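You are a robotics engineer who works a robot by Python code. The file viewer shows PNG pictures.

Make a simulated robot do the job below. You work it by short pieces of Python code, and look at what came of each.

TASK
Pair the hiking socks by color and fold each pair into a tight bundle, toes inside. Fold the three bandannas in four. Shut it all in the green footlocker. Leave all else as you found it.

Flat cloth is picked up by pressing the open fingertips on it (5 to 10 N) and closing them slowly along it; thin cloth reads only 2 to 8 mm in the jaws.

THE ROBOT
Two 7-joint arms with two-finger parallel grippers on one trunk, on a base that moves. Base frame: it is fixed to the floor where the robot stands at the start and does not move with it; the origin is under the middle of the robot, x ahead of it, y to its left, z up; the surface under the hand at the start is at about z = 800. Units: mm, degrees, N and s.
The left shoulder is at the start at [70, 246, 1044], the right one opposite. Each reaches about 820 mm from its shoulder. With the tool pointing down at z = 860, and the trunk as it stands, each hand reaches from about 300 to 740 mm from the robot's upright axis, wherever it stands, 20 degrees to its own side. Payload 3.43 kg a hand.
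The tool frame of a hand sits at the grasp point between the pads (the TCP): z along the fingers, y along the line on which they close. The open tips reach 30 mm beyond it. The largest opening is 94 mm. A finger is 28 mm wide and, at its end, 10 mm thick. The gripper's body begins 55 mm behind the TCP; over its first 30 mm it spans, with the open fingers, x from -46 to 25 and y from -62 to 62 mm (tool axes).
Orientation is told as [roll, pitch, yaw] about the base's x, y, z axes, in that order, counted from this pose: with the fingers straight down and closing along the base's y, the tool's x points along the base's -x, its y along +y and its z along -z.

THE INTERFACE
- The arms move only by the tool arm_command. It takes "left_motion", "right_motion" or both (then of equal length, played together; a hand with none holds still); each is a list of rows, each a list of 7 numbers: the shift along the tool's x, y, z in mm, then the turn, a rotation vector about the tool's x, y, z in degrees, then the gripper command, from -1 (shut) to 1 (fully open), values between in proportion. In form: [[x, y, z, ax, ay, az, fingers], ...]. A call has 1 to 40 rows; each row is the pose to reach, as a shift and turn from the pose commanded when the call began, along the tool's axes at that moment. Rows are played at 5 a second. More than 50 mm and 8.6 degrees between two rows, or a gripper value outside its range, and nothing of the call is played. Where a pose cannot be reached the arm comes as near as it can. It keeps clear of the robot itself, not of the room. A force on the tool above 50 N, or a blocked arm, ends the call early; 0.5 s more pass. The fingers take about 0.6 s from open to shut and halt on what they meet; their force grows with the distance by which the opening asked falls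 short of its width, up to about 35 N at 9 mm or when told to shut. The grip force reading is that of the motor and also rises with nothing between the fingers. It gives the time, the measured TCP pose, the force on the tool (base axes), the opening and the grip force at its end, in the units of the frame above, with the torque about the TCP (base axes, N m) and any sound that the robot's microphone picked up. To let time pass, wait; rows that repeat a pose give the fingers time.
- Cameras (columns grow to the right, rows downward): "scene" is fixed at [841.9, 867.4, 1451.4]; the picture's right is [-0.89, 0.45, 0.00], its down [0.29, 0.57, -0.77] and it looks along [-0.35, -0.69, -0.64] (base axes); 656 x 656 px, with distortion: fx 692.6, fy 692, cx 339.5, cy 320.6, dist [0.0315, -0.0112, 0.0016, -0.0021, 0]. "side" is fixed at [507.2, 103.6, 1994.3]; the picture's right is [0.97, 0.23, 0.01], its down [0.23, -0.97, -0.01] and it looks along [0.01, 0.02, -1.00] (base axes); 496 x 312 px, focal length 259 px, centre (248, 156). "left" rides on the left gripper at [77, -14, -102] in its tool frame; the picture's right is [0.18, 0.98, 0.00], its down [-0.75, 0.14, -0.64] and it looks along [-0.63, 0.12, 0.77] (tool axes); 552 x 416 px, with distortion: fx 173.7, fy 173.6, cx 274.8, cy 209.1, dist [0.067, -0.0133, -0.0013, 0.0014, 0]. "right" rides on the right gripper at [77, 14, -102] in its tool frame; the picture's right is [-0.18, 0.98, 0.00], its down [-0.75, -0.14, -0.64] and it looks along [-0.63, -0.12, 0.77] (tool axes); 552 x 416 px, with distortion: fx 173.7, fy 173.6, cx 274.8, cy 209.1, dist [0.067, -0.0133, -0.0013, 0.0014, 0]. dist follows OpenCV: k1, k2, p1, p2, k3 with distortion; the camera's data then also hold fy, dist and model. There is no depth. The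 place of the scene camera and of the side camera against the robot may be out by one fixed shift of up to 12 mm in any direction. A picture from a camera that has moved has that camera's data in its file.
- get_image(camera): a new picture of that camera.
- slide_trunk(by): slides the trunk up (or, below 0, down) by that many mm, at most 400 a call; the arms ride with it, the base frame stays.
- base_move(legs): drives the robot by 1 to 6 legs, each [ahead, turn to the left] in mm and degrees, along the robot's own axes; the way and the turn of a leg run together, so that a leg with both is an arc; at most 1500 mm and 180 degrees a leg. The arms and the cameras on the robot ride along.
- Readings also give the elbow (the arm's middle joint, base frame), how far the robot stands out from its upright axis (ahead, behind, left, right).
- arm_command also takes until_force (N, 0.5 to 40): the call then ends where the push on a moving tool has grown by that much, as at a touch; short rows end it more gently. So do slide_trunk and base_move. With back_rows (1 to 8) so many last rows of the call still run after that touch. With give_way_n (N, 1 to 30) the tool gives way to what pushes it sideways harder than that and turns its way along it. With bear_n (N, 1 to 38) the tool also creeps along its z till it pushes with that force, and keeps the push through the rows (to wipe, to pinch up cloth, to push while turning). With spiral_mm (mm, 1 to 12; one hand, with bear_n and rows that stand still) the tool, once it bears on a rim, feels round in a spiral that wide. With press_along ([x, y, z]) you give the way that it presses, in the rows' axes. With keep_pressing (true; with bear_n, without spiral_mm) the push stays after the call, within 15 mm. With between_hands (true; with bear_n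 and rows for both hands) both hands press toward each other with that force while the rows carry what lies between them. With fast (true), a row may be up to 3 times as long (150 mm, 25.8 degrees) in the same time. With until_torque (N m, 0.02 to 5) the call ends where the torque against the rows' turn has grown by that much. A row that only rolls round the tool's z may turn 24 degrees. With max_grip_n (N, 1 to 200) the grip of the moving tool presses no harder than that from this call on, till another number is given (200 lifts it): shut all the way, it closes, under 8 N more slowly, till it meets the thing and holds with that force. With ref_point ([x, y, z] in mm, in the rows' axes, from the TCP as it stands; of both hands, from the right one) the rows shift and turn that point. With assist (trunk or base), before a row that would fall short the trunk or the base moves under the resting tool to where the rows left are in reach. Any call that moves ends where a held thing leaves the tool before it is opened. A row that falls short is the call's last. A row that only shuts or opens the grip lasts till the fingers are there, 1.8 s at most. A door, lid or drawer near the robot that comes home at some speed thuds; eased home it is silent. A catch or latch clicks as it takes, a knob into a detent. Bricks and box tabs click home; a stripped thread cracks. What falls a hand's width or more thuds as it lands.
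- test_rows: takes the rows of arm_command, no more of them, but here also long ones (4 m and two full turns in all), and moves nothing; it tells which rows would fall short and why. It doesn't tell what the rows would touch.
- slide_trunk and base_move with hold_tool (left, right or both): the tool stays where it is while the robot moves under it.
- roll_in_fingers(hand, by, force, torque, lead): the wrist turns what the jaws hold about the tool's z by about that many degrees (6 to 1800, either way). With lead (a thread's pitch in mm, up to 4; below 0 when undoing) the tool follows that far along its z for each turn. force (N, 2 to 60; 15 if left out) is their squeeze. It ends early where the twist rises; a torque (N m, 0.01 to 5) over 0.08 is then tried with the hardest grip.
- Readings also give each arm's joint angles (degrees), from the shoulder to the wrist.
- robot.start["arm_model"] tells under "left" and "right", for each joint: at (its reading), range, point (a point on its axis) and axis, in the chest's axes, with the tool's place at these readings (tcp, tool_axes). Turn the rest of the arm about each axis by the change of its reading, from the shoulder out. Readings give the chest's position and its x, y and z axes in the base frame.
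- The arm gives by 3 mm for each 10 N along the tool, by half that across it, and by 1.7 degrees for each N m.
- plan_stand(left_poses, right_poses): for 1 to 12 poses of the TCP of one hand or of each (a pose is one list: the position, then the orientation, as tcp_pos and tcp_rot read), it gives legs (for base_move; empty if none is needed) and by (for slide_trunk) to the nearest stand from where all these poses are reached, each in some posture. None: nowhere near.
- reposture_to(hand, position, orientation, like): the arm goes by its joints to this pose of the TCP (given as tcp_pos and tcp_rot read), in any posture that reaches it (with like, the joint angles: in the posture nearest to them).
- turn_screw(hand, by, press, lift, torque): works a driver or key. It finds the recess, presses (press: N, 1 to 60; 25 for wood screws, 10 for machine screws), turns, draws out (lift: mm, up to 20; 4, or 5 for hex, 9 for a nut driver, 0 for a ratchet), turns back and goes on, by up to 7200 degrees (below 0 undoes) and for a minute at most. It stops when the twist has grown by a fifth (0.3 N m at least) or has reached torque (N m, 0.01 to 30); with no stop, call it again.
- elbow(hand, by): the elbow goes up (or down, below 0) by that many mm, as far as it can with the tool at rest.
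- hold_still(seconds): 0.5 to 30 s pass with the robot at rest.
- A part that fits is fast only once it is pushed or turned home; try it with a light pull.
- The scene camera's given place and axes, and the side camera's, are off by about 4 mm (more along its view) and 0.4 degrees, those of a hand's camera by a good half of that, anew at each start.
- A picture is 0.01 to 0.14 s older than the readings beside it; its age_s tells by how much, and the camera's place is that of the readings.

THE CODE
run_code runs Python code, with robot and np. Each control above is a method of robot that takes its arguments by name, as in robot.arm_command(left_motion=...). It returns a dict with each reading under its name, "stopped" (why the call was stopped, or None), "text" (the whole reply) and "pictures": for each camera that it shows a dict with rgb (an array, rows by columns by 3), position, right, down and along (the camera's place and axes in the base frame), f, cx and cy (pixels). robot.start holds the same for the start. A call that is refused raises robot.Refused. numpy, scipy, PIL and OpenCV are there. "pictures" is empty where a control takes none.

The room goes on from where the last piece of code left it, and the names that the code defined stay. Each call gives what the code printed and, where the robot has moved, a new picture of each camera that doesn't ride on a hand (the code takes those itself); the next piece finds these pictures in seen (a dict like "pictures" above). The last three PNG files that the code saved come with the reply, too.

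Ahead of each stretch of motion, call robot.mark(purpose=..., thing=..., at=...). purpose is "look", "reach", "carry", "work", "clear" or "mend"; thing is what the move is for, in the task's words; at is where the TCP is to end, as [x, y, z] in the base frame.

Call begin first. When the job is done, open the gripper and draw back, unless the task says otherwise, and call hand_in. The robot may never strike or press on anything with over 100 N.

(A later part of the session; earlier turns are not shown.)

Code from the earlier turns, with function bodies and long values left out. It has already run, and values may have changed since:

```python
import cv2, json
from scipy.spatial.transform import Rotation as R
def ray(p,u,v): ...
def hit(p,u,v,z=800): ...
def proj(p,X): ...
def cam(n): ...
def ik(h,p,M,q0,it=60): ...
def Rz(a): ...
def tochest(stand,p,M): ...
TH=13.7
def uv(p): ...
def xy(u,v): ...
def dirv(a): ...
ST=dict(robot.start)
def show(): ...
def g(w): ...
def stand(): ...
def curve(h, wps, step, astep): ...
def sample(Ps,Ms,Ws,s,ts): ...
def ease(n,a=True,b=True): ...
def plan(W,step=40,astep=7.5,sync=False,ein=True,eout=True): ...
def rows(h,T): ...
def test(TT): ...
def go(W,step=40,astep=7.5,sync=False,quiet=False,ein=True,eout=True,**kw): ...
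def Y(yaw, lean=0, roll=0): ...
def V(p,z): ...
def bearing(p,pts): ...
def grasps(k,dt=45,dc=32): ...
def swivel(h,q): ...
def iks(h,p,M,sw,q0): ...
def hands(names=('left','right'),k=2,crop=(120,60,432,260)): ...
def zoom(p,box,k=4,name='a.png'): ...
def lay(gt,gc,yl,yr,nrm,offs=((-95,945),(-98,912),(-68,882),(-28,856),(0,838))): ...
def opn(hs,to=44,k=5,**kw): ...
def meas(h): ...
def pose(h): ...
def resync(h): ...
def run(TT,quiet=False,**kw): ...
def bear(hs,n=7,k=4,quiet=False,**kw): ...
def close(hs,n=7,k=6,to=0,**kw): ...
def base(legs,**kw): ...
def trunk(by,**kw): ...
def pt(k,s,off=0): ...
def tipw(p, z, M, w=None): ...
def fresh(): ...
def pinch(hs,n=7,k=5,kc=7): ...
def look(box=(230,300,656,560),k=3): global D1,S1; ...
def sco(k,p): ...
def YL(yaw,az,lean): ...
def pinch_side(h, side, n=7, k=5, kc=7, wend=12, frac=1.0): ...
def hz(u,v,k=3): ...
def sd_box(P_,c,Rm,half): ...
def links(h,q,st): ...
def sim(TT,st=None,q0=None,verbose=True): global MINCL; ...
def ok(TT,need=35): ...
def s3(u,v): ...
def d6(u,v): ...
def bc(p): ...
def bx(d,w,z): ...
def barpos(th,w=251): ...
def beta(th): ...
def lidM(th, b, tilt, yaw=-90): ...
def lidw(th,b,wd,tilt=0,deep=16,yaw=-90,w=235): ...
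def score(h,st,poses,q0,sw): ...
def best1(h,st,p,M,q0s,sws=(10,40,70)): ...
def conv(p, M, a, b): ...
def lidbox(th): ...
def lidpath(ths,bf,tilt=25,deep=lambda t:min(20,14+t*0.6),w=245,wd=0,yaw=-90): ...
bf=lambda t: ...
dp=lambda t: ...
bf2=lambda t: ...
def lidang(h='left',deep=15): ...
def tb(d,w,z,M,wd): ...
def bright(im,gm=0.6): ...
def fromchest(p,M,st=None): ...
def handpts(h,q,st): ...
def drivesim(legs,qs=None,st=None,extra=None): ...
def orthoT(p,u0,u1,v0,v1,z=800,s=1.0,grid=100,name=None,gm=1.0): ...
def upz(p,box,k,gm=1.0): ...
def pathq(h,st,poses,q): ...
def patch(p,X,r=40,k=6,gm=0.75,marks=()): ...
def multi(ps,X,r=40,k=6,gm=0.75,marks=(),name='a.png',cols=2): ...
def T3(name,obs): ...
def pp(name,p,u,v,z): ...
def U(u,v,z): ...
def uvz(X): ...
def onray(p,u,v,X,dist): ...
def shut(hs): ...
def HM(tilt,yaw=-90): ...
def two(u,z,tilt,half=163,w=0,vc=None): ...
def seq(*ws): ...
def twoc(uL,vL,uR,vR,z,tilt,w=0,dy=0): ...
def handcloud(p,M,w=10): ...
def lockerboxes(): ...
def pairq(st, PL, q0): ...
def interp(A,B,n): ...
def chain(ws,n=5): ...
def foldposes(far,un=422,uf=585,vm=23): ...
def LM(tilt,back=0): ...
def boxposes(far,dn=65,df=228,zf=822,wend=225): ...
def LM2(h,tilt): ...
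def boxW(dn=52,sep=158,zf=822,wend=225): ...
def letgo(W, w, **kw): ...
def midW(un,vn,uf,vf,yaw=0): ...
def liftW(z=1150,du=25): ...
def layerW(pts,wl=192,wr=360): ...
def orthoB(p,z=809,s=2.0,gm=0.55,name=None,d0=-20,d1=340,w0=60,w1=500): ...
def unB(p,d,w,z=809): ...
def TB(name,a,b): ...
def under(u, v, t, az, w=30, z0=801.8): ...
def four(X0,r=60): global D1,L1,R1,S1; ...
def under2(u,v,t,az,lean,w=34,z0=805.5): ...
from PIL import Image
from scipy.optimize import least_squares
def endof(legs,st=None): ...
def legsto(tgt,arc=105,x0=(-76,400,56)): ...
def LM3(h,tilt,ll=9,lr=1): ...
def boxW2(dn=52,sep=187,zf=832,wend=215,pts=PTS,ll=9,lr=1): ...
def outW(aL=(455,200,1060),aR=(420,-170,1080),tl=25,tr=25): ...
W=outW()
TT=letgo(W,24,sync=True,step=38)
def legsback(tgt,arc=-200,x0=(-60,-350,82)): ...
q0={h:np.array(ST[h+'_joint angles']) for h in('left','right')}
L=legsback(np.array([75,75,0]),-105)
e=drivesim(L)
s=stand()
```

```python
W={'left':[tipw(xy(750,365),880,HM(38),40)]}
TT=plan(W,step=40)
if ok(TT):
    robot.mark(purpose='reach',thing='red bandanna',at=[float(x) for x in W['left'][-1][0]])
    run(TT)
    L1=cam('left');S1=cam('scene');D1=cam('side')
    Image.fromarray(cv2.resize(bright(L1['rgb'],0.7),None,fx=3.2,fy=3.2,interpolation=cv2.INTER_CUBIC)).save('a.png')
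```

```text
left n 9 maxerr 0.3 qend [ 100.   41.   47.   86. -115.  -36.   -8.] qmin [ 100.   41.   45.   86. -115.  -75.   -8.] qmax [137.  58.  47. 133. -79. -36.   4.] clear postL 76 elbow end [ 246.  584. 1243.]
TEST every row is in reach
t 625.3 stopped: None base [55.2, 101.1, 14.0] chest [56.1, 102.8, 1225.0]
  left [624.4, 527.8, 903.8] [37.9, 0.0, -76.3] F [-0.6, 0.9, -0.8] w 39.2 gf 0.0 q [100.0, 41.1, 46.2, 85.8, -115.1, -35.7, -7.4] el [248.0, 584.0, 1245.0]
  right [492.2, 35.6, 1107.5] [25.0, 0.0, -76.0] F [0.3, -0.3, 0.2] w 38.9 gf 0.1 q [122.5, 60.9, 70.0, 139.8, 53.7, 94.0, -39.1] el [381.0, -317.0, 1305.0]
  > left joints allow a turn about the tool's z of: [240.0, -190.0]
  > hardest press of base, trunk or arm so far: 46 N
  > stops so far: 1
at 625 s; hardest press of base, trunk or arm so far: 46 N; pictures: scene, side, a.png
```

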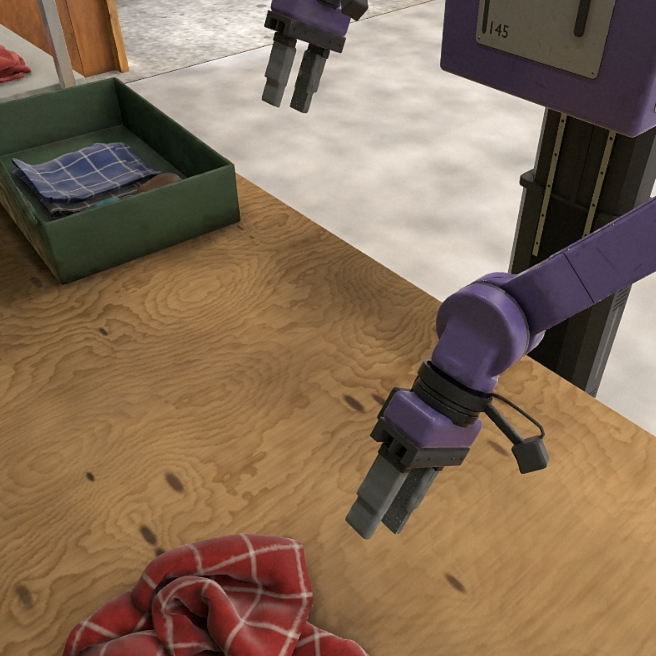

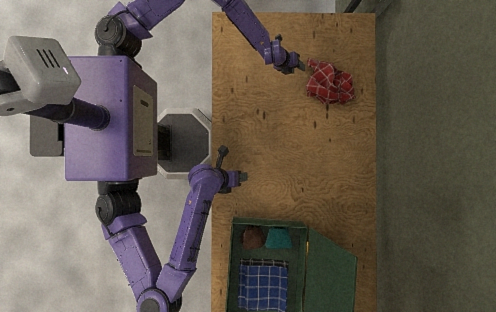

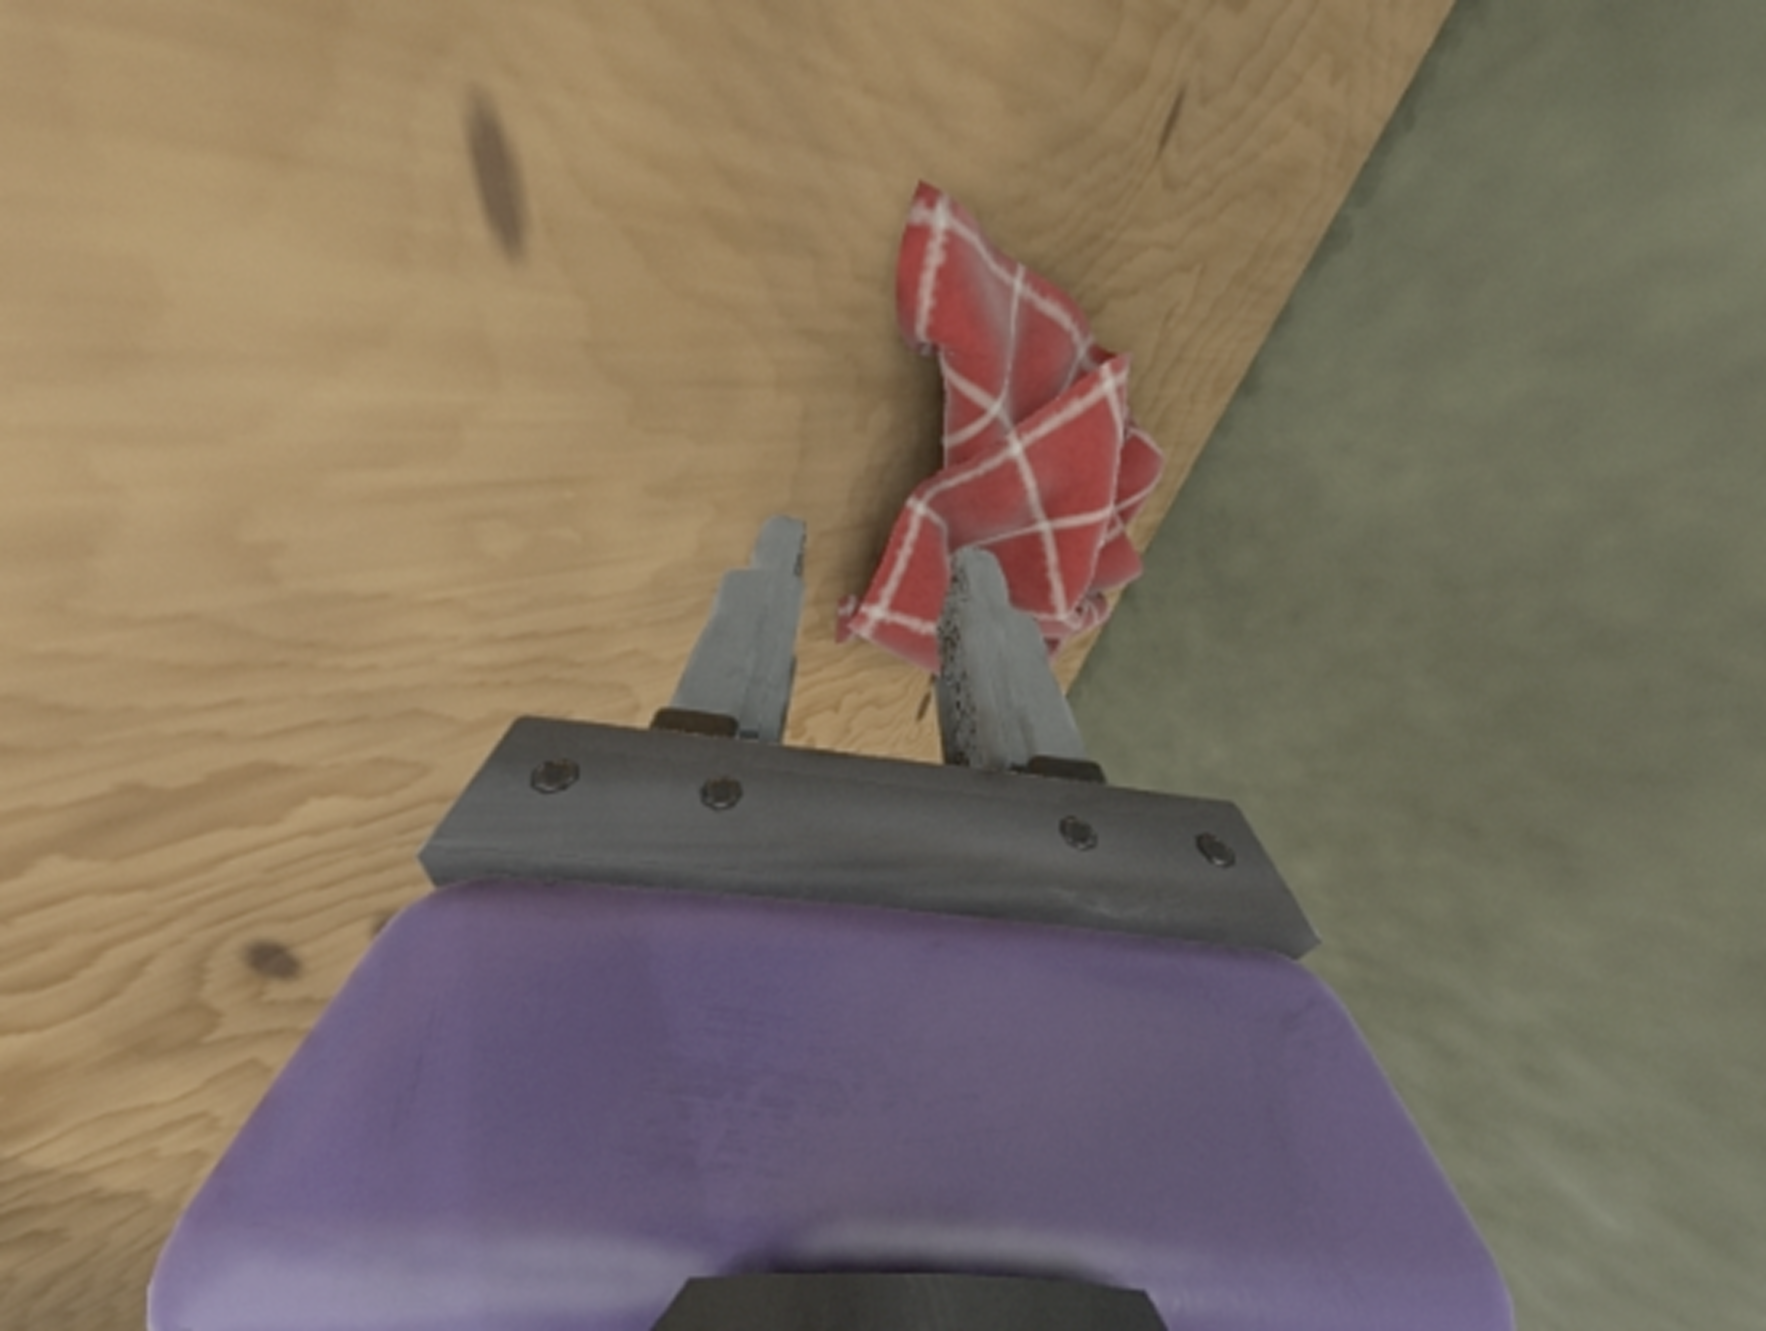

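```python
def avg(n,k=6):
    ps=[cam(n) for i in range(k)];p=dict(ps[-1]);p['rgb']=np.mean([q['rgb'].astype(float) for q in ps],0).astype(np.uint8);return p
L1=avg('left');D1=avg('side')
def big(p,x0,y0,x1,y1,k=9,gm=0.8):
    im=cv2.resize(bright(p['rgb'][y0:y1,x0:x1],gm),None,fx=k,fy=k,interpolation=cv2.INTER_LANCZOS4)
    for t in range(-(-x0//10)*10,x1,10): cv2.putText(im,str(t),(int((t-x0+.5)*k)-12,12),0,0.42,(255,255,0),1);cv2.line(im,(int((t-x0+.5)*k),14),(int((t-x0+.5)*k),22),(255,255,0),1)
    for t in range(-(-y0//10)*10,y1,10): cv2.putText(im,str(t),(0,int((t-y0+.5)*k)+4),0,0.42,(255,255,0),1);cv2.line(im,(26,int((t-y0+.5)*k)),(34,int((t-y0+.5)*k)),(255,255,0),1)
    return im
Image.fromarray(big(L1,250,45,380,215,8)).save('a.png')
Image.fromarray(big(D1,295,50,365,112,16)).save('b.png')
```

```text
at 625 s; hardest press of base, trunk or arm so far: 46 N; pictures: a.png, b.png
```

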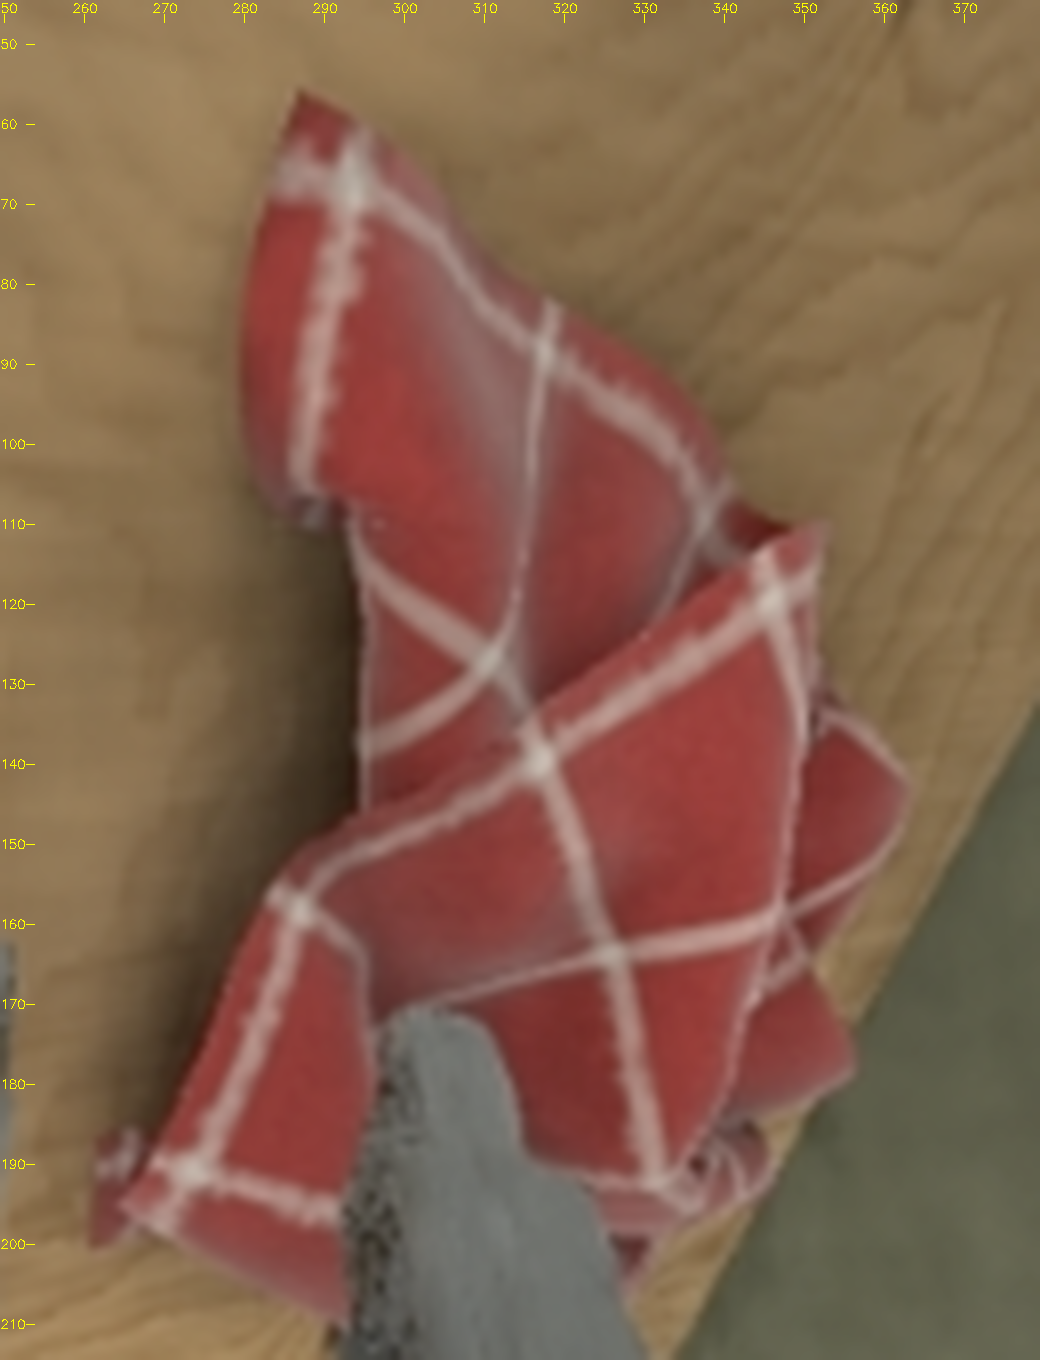

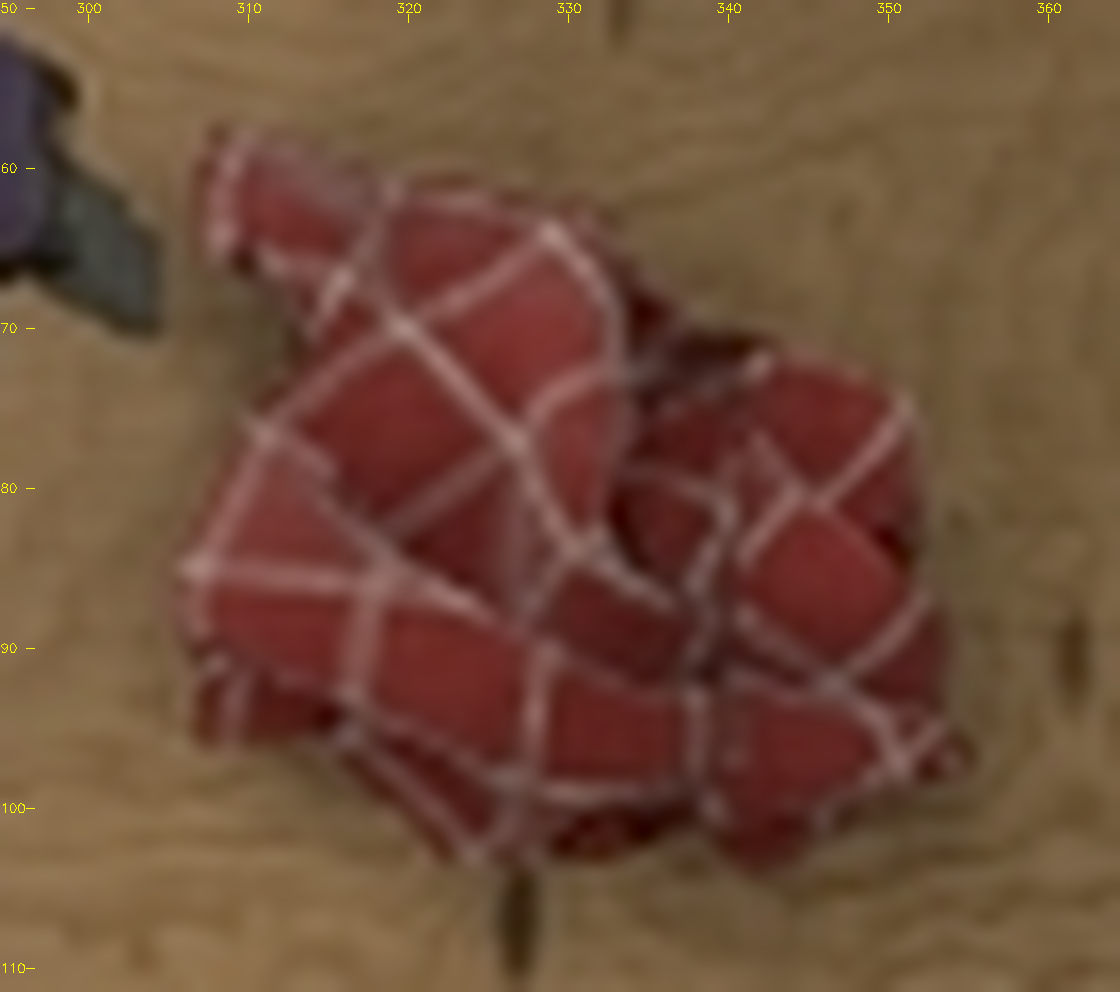

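```python
C1=T3('C1',[(L1,287,56),(D1,307.8,57.6)])
T3('x00',[(L1,293.5,68),(D1,309.3,59.5)])
T3('x01',[(L1,287,105),(D1,308.3,65)])
T3('x10',[(L1,317.5,89),(D1,319,62)])
T3('x11',[(L1,310.5,127),(D1,316,67)])
T3('C2x',[(L1,345.5,119.5),(D1,329,64)])
T3('f1',[(L1,317,139.5),(D1,319.7,70)])
T3('f2',[(L1,287,158),(D1,311,76.5)])
T3('f3',[(L1,274,191),(D1,306.7,85)])
for px in((287,56),(280,85),(283,107),(305,71),(318,81)):
    print(px,[uvz(hit(L1,*px,z)) for z in(802,815,830)])
print(uvz(L1['position']))
```

```text
C1 uv [811. 446.] z 796.8 [0.2, 0.2]
x00 uv [818. 438.] z 800.5 [1.8, 1.8]
x01 uv [811. 408.] z 810.3 [1.0, 1.0]
x10 uv [862. 424.] z 803.3 [1.0, 1.0]
x11 uv [840. 391.] z 828.4 [0.3, 0.3]
C2x uv [896. 401.] z 836.4 [0.9, 0.9]
f1 uv [856. 376.] z 831.9 [0.1, 0.1]
f2 uv [820. 351.] z 821.2 [0.3, 0.3]
f3 uv [798. 309.] z 831.2 [1.2, 1.2]
(287, 56) [array([807., 446., 802.]), array([796., 446., 815.]), array([783., 446., 830.])]
(280, 85) [array([804., 424., 802.]), array([793., 425., 815.]), array([780., 427., 830.])]
(283, 107) [array([814., 404., 802.]), array([802., 407., 815.]), array([788., 411., 830.])]
(305, 71) [array([836., 439., 802.]), array([822., 439., 815.]), array([807., 439., 830.])]
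(318, 81) [array([861., 432., 802.]), array([846., 433., 815.]), array([828., 434., 830.])]
[657. 443. 976.]
at 625 s; hardest press of base, trunk or arm so far: 46 N; pictures: none, as the robot has not moved
```

```python
T3('C2',[(L1,353,110),(D1,329.8,62.3)])
def undz(u,v,z,t,az,w=34):
    # (u,v,z): middle of the lower finger's inner tip edge
    M=YL(TH+az-90,TH+az+180,t);n=np.r_[np.cos(np.radians(t))*dirv(TH+az),np.sin(np.radians(t))]
    c=U(u,v,z)+n*w/2
    return (c-30*M[:,2],M,w)
W={'left':[undz(848,418,842,60,-18)]}
TT=plan(W,step=30)
q=sim(TT)
sim(plan({'left':[W['left'][0],undz(910,396,824,60,-18)]},step=30))
L0=L1
if ok(TT):
    robot.mark(purpose='reach',thing='red bandanna, top corner',at=[float(x) for x in W['left'][-1][0]])
    run(TT)
    L1=avg('left');S1=cam('scene');D1=avg('side')
    Image.fromarray(big(L1,200,60,400,240,7)).save('a.png')
    Image.fromarray(big(D1,295,50,365,112,14)).save('b.png')
```

```text
C2 uv [901. 411.] z 837.2 [1.3, 1.3]
left n 6 maxerr 0.2 qend [  73.   34.   65.   42. -154.   13.  -21.] qmin [  73.   34.   47.   42. -154.  -31.  -21.] qmax [  98.   42.   65.   83. -119.   13.   -9.] clear table 87 elbow end [ 264.  553. 1141.]
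left n 9 maxerr 65.7 qend [  68.    6.   -2.    5. -106.   29.   -7.] qmin [  68.    6.   -2.    5. -161.  -30.  -17.] qmax [  98.   46.   70.   84. -106.   31.   -7.] clear table 83 elbow end [ 305.  451. 1089.]
left n 6 maxerr 0.2 qend [  73.   34.   65.   42. -154.   13.  -21.] qmin [  73.   34.   47.   42. -154.  -31.  -21.] qmax [  98.   42.   65.   83. -119.   13.   -9.] clear table 87 elbow end [ 264.  553. 1141.]
TEST every row is in reach
t 627.2 stopped: None base [55.2, 101.1, 14.0] chest [55.9, 103.0, 1223.2]
  left [707.8, 608.2, 871.6] [59.9, 0.1, -94.5] F [0.6, 0.6, -0.4] w 33.5 gf 0.0 q [76.1, 33.2, 58.4, 42.3, -142.3, 13.9, -28.7] el [269.0, 551.0, 1147.0]
  right [492.1, 35.8, 1107.6] [25.0, -0.1, -76.1] F [-0.2, -0.1, -0.1] w 38.9 gf 0.0 q [122.7, 60.9, 70.2, 139.7, 54.0, 94.2, -39.4] el [381.0, -317.0, 1304.0]
  > left joints allow a turn about the tool's z of: [150.0, -220.0]
  > hardest press of base, trunk or arm so far: 46 N
  > stops so far: 1
at 627 s; hardest press of base, trunk or arm so far: 46 N; pictures: scene, side, a.png, b.png
```

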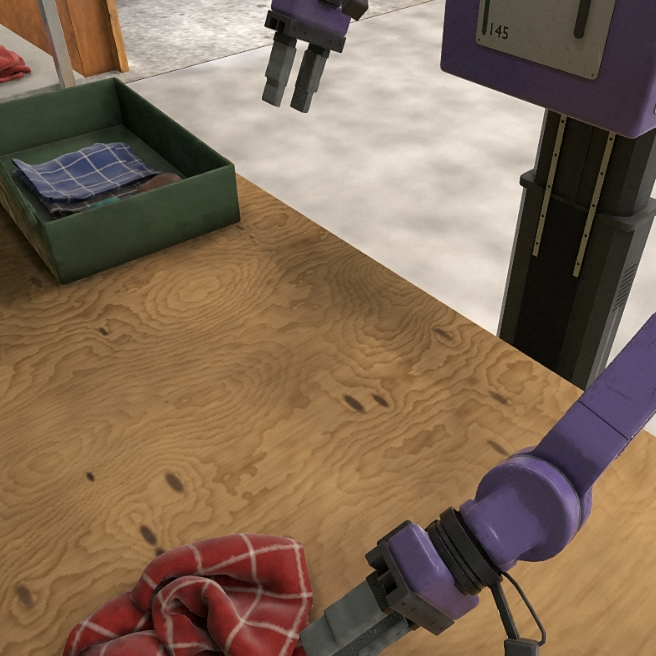

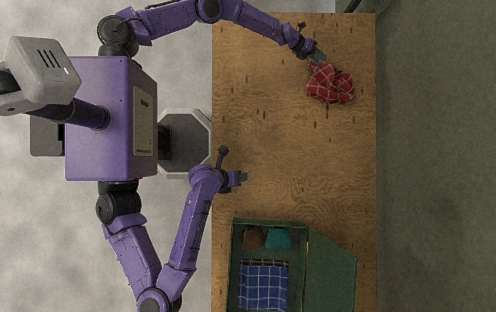

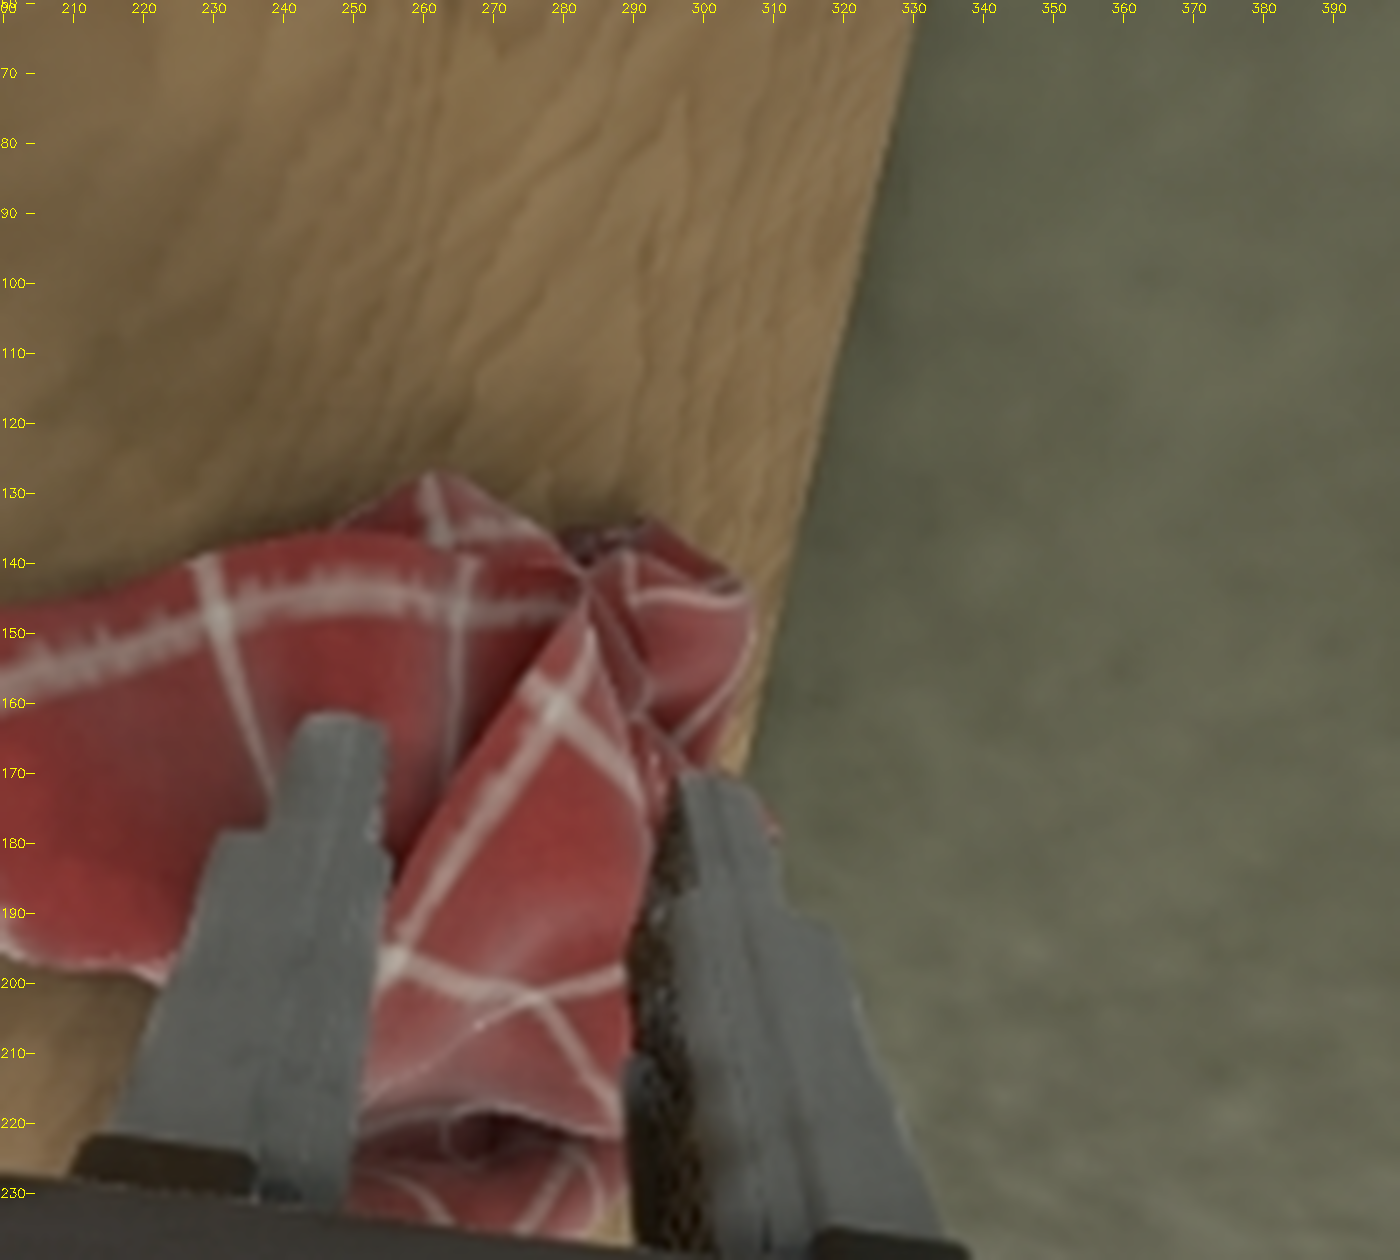

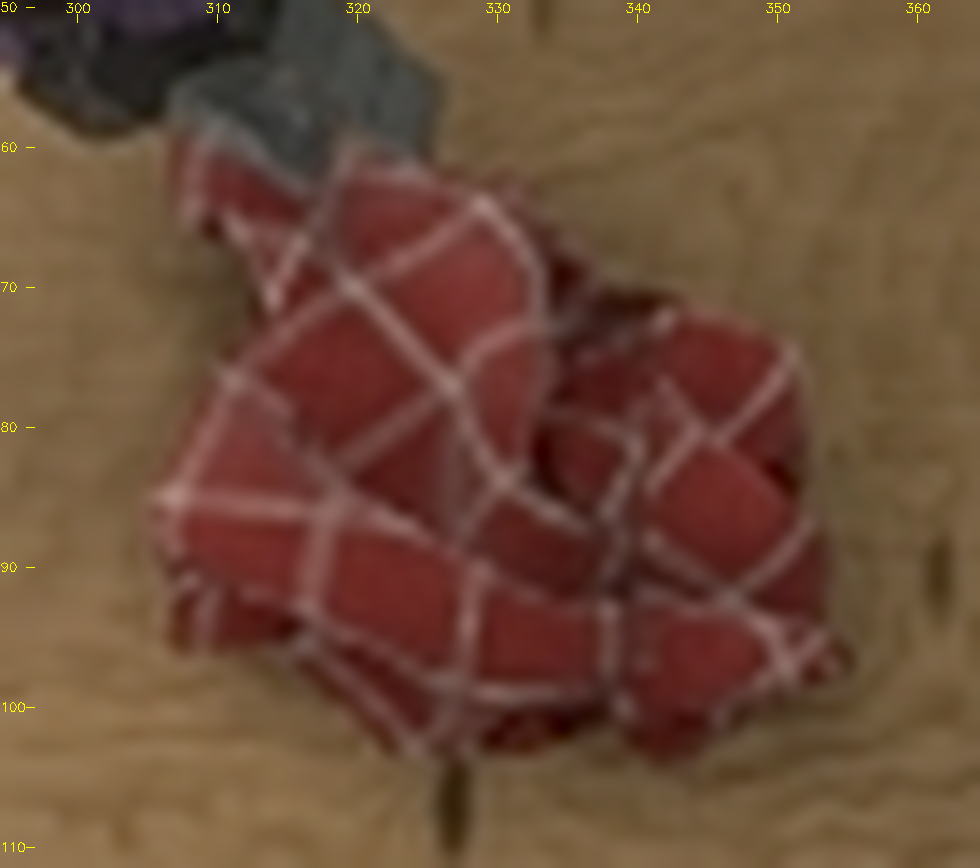

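```python
T3('C2x',[(L1,279,161),(L0,345.5,119.5),(D1,329,64)])
T3('f1',[(L1,256,197),(L0,317,139.5),(D1,319.7,70)])
T3('stubF',[(L1,284,151),(L0,351,116)])
T3('stubG',[(L1,275,156.5),(L0,345,114)])
T3('x10',[(L1,230.5,147.5),(L0,317.5,89)])
T3('x20',[(L1,265.5,146.5),(L0,337.5,110)])
T3('g1',[(L1,275.5,202.5),(L0,326,164),(D1,327,77)])
q0=np.array(ST['left_joint angles']);st=stand()
for dz in(0,-60,-120):
  for az,t in((-18,60),(-8,62),(0,64),(5,66),(-30,62)):
    s2=(st[0],st[1],st[2],st[3]+dz);q=q0
    for w in interp((*pose('left'),34),undz(910,397,824,t,az),6):
        q,e=ik('left',*tochest(s2,w[0],w[1]),q)
    print(dz,az,t,round(e,1),q.round(0))
```

```text
C2x uv [896. 401.] z 837.0 [0.3, 0.9, 0.9]
f1 uv [856. 376.] z 831.9 [0.5, 0.3, 0.2]
stubF uv [909. 404.] z 834.8 [0.6, 0.6]
stubG uv [894. 406.] z 833.3 [0.1, 0.1]
x10 uv [862. 425.] z 804.1 [0.1, 0.1]
x20 uv [902. 406.] z 815.3 [0.3, 0.3]
g1 uv [885. 341.] z 841.0 [0.7, 0.3, 0.9]
0 -18 60 61.6 [  69.    7.   -0.    7. -106.   29.   -9.]
0 -8 62 40.1 [ 70.   8.  13.  13. -96.  15. -19.]
0 0 64 16.7 [  63.   11.   94.   11. -115.    0.  -69.]
0 5 66 17.5 [  58.   10.  125.   13.  -44.    6. -169.]
0 -30 62 83.5 [  76.   10.    5.   20. -106.   42.  -30.]
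-60 -18 60 25.6 [  81.   11.    9.   20. -116.   28.  -10.]
-60 -8 62 0.2 [  77.   15.   38.   19. -136.   11.   -4.]
-60 0 64 0.2 [  69.   21.   88.   29. -149.  -10.  -24.]
-60 5 66 4.8 [  73.   19.   71.   29. -161.  -16.    9.]
-60 -30 62 51.2 [  73.   11.    9.    5. -125.   46.  -13.]
-120 -18 60 0.4 [  88.   18.   26.   27. -143.   24.    1.]
-120 -8 62 0.2 [  91.   23.   42.   40. -132.    2.   -9.]
-120 0 64 0.0 [  81.   29.   72.   45. -144.  -17.  -11.]
-120 5 66 0.0 [  75.   29.   84.   46. -155.  -26.   -5.]
-120 -30 62 22.5 [  85.   17.   25.   20. -142.   42.  -12.]
at 627 s; hardest press of base, trunk or arm so far: 46 N; pictures: none, as the robot has not moved
```

```python
robot.mark(purpose='reach',thing='red bandanna, top corner',at=[float(x) for x in undz(910,397,823,62,-12)[0]])
trunk(-110,hold_tool='left');fresh()
W={'left':[undz(868,411,829,62,-14),undz(890,404,824.5,62,-13),undz(912,398,823,62,-12)]}
TT=plan(W,step=14)
if ok(TT,need=20):
    run(TT)
    L1=avg('left');D1=avg('side')
    Image.fromarray(big(L1,200,60,400,240,7)).save('a.png')
    Image.fromarray(big(D1,295,50,365,112,14)).save('b.png')
```

```text
t 629.4 stopped: None base [55.2, 101.1, 14.0] chest [56.1, 102.9, 1113.3]
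  left [707.8, 608.4, 872.4] [60.0, 0.1, -94.4] F [0.8, 1.3, -0.2] w 33.5 gf 0.0 q [99.1, 39.9, 43.1, 62.3, -143.6, 7.3, -15.1] el [252.0, 581.0, 1129.0]
  right [492.0, 36.0, 997.6] [25.0, 0.0, -76.0] F [-0.1, 0.2, 0.6] w 38.9 gf 0.0 q [122.1, 60.9, 70.7, 139.7, 53.8, 94.5, -39.4] el [382.0, -317.0, 1193.0]
  > hardest press of base, trunk or arm so far: 46 N
  > stops so far: 1
left n 7 maxerr 0.2 qend [  88.   21.   37.   33. -139.   12.   -5.] qmin [  88.   21.   37.   33. -143.    2.  -18.] qmax [  96.   40.   55.   61. -139.   12.   -5.] clear table 63 elbow end [ 312.  507. 1078.]
TEST every row is in reach
t 631.3 stopped: None base [55.2, 101.1, 14.0] chest [56.3, 102.6, 1113.4]
  left [773.4, 601.9, 851.0] [62.0, -0.4, -88.4] F [0.4, 1.4, -0.7] w 33.5 gf 0.0 q [87.4, 20.3, 36.6, 32.1, -137.9, 12.5, -4.9] el [313.0, 506.0, 1077.0]
  right [492.1, 35.9, 997.4] [25.0, 0.0, -76.1] F [0.1, 0.4, 0.5] w 38.9 gf 0.0 q [122.0, 60.9, 70.8, 139.8, 53.7, 94.6, -39.4] el [382.0, -317.0, 1193.0]
  > left joints allow a turn about the tool's z of: [180.0, -190.0]
  > hardest press of base, trunk or arm so far: 46 N
  > stops so far: 1
at 631 s; hardest press of base, trunk or arm so far: 46 N; pictures: scene, side, a.png, b.png
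```

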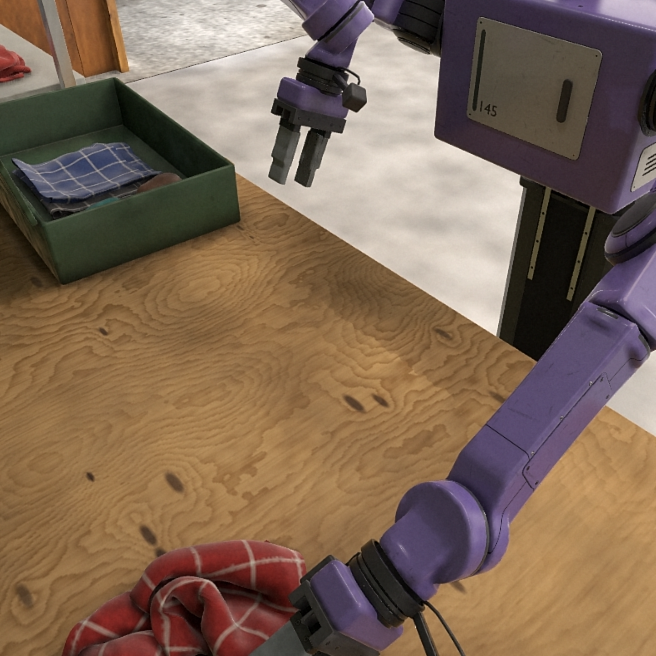

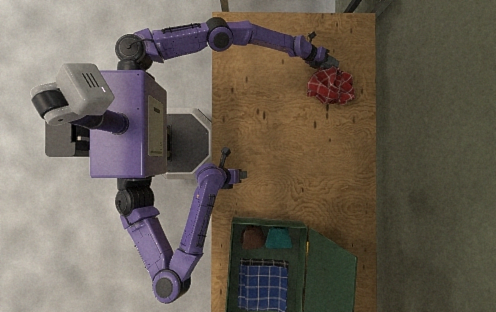

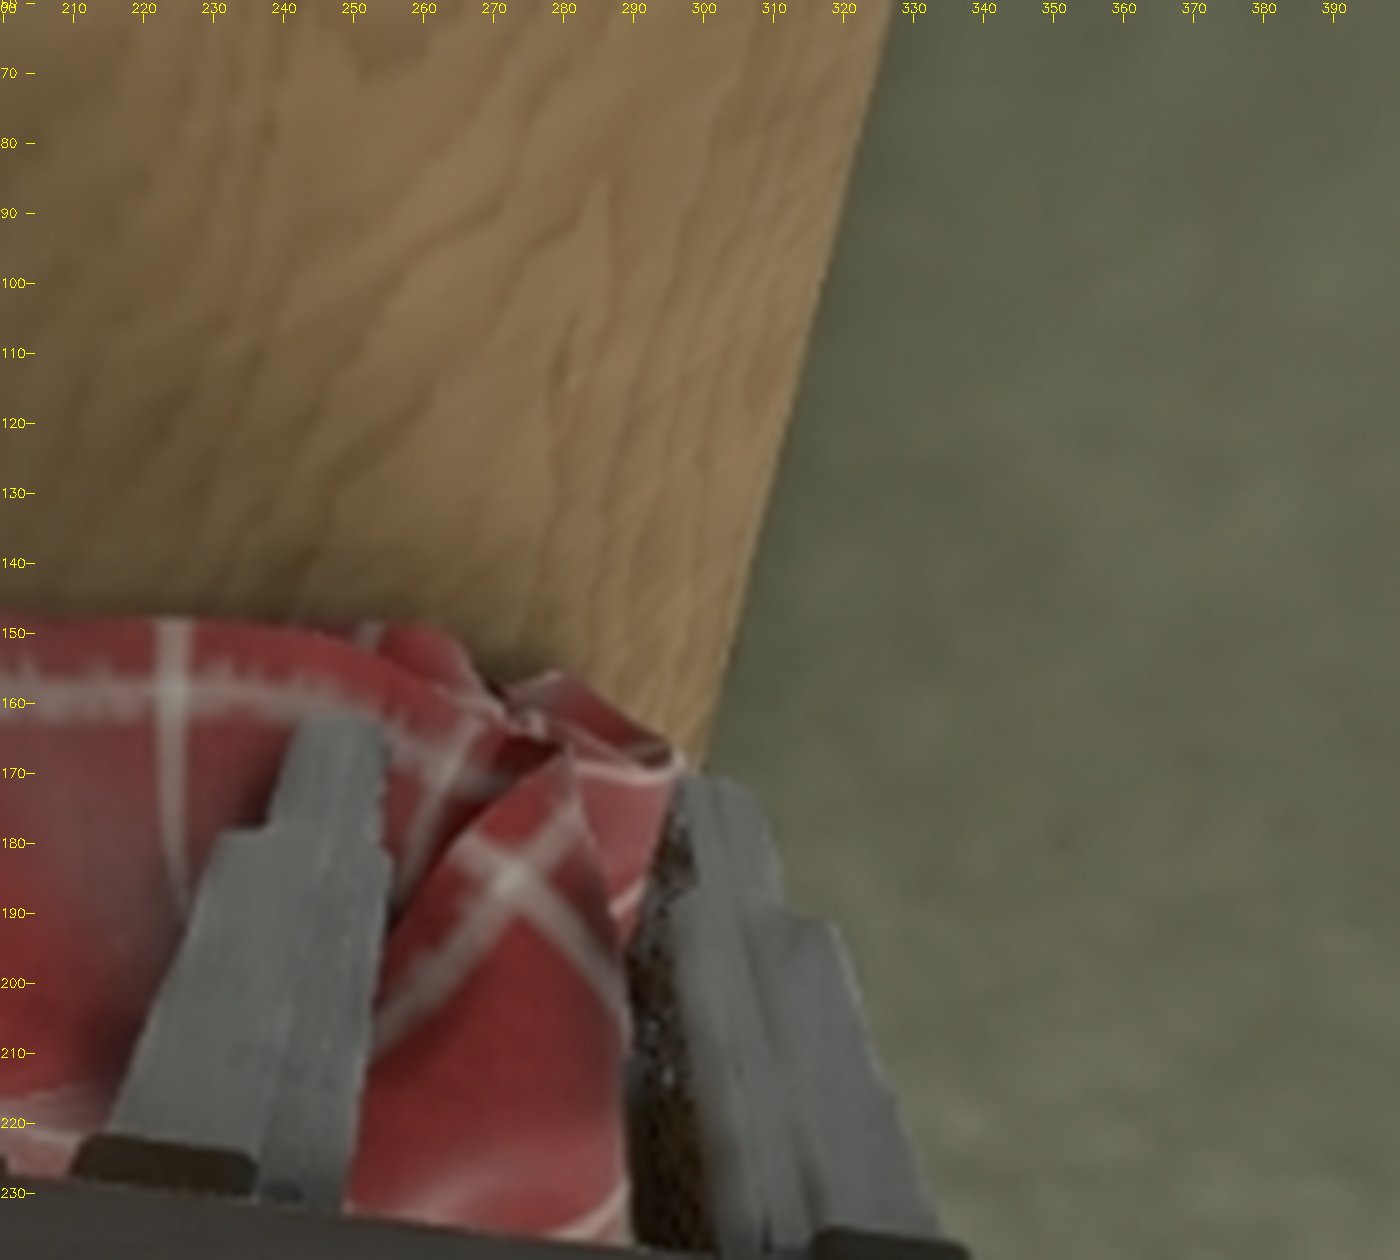

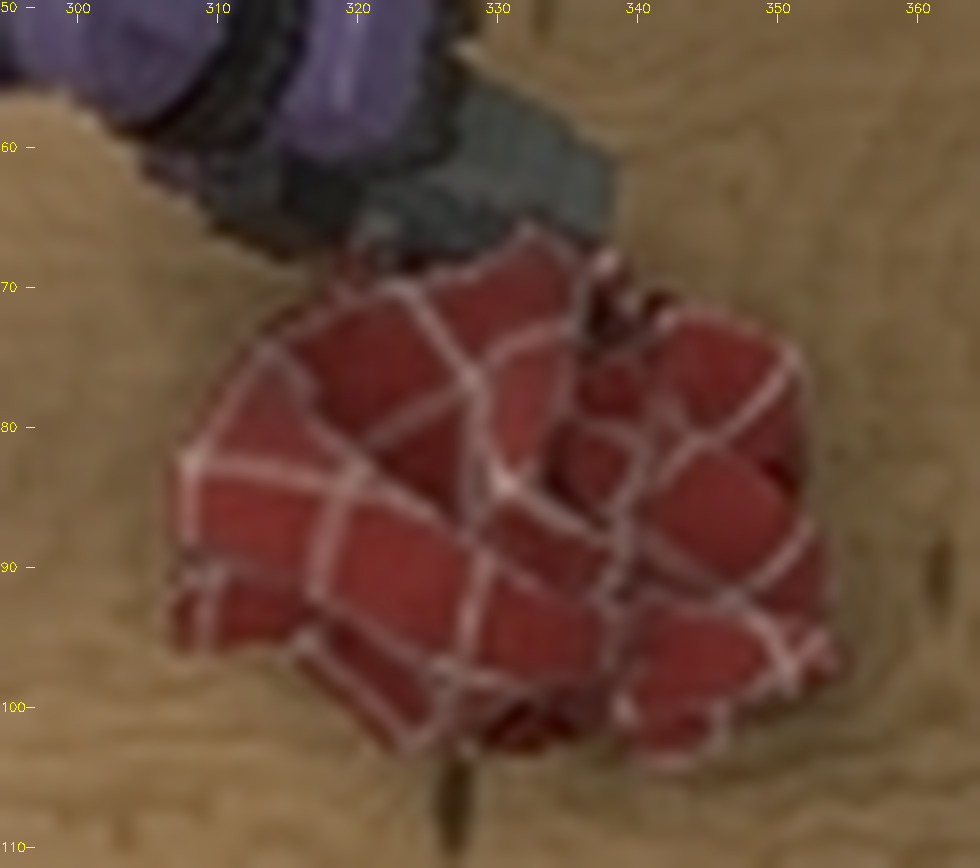

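```python
p,M=meas('left')
def intool(X,h='left'):
    p,M=meas(h);return (M.T@(X-p)).round(1)
X=T3('C2x',[(L1,273,185.5),(D1,332,63.8)]);print(intool(X))
for d in(125,135,145,155,165):
    print(d,[intool(L1['position']+d*ray(L1,*px)/np.linalg.norm(ray(L1,*px))) for px in((273,185.5),(281,166),(252,211),(290,206))])
print([ (k,np.round(proj(L1,p+M@np.array(k)),0)) for k in((14,17,30),(-14,17,30),(14,-17,30),(-14,-17,30),(14,-17,0),(-14,-17,0))])
```

```text
C2x uv [909. 401.] z 840.7 [0.0, 0.0]
[ 3.1 -2.2 17.8]
125 [array([12.2, -3.7,  2.8]), array([24.8, -0.3,  9.2]), array([ -4.2, -15.9,  -8.8]), array([ 3. , 10.4, -6. ])]
135 [array([ 7. , -2.9, 11.2]), array([20.6,  0.8, 18.2]), array([-10.8, -16. ,  -1.3]), array([-3. , 12.3,  1.8])]
145 [array([ 1.8, -2.1, 19.7]), array([16.4,  1.8, 27.2]), array([-17.3, -16.2,   6.3]), array([-9. , 14.3,  9.5])]
155 [array([-3.5, -1.2, 28.2]), array([12.1,  2.9, 36.2]), array([-23.9, -16.3,  13.8]), array([-14.9,  16.2,  17.3])]
165 [array([-8.7, -0.4, 36.7]), array([ 7.9,  4. , 45.2]), array([-30.4, -16.5,  21.4]), array([-20.9,  18.2,  25.1])]
[((14, 17, 30), array([298., 170.])), ((-14, 17, 30), array([290., 197.])), ((14, -17, 30), array([258., 163.])), ((-14, -17, 30), array([254., 191.])), ((14, -17, 0), array([254., 182.])), ((-14, -17, 0), array([251., 213.]))]
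at 631 s; hardest press of base, trunk or arm so far: 46 N; pictures: none, as the robot has not moved
```

```python
robot.mark(purpose='work',thing='red bandanna, grasp the corner',at=[float(x) for x in pose('left')[0]])
shut(['left'])
L1=avg('left',3)
Image.fromarray(big(L1,200,100,380,240,7)).save('a.png')
```

```text
t 631.9 [('left', 1.8, 35.3)] None
at 632 s; hardest press of base, trunk or arm so far: 46 N; pictures: scene, side, a.png
```

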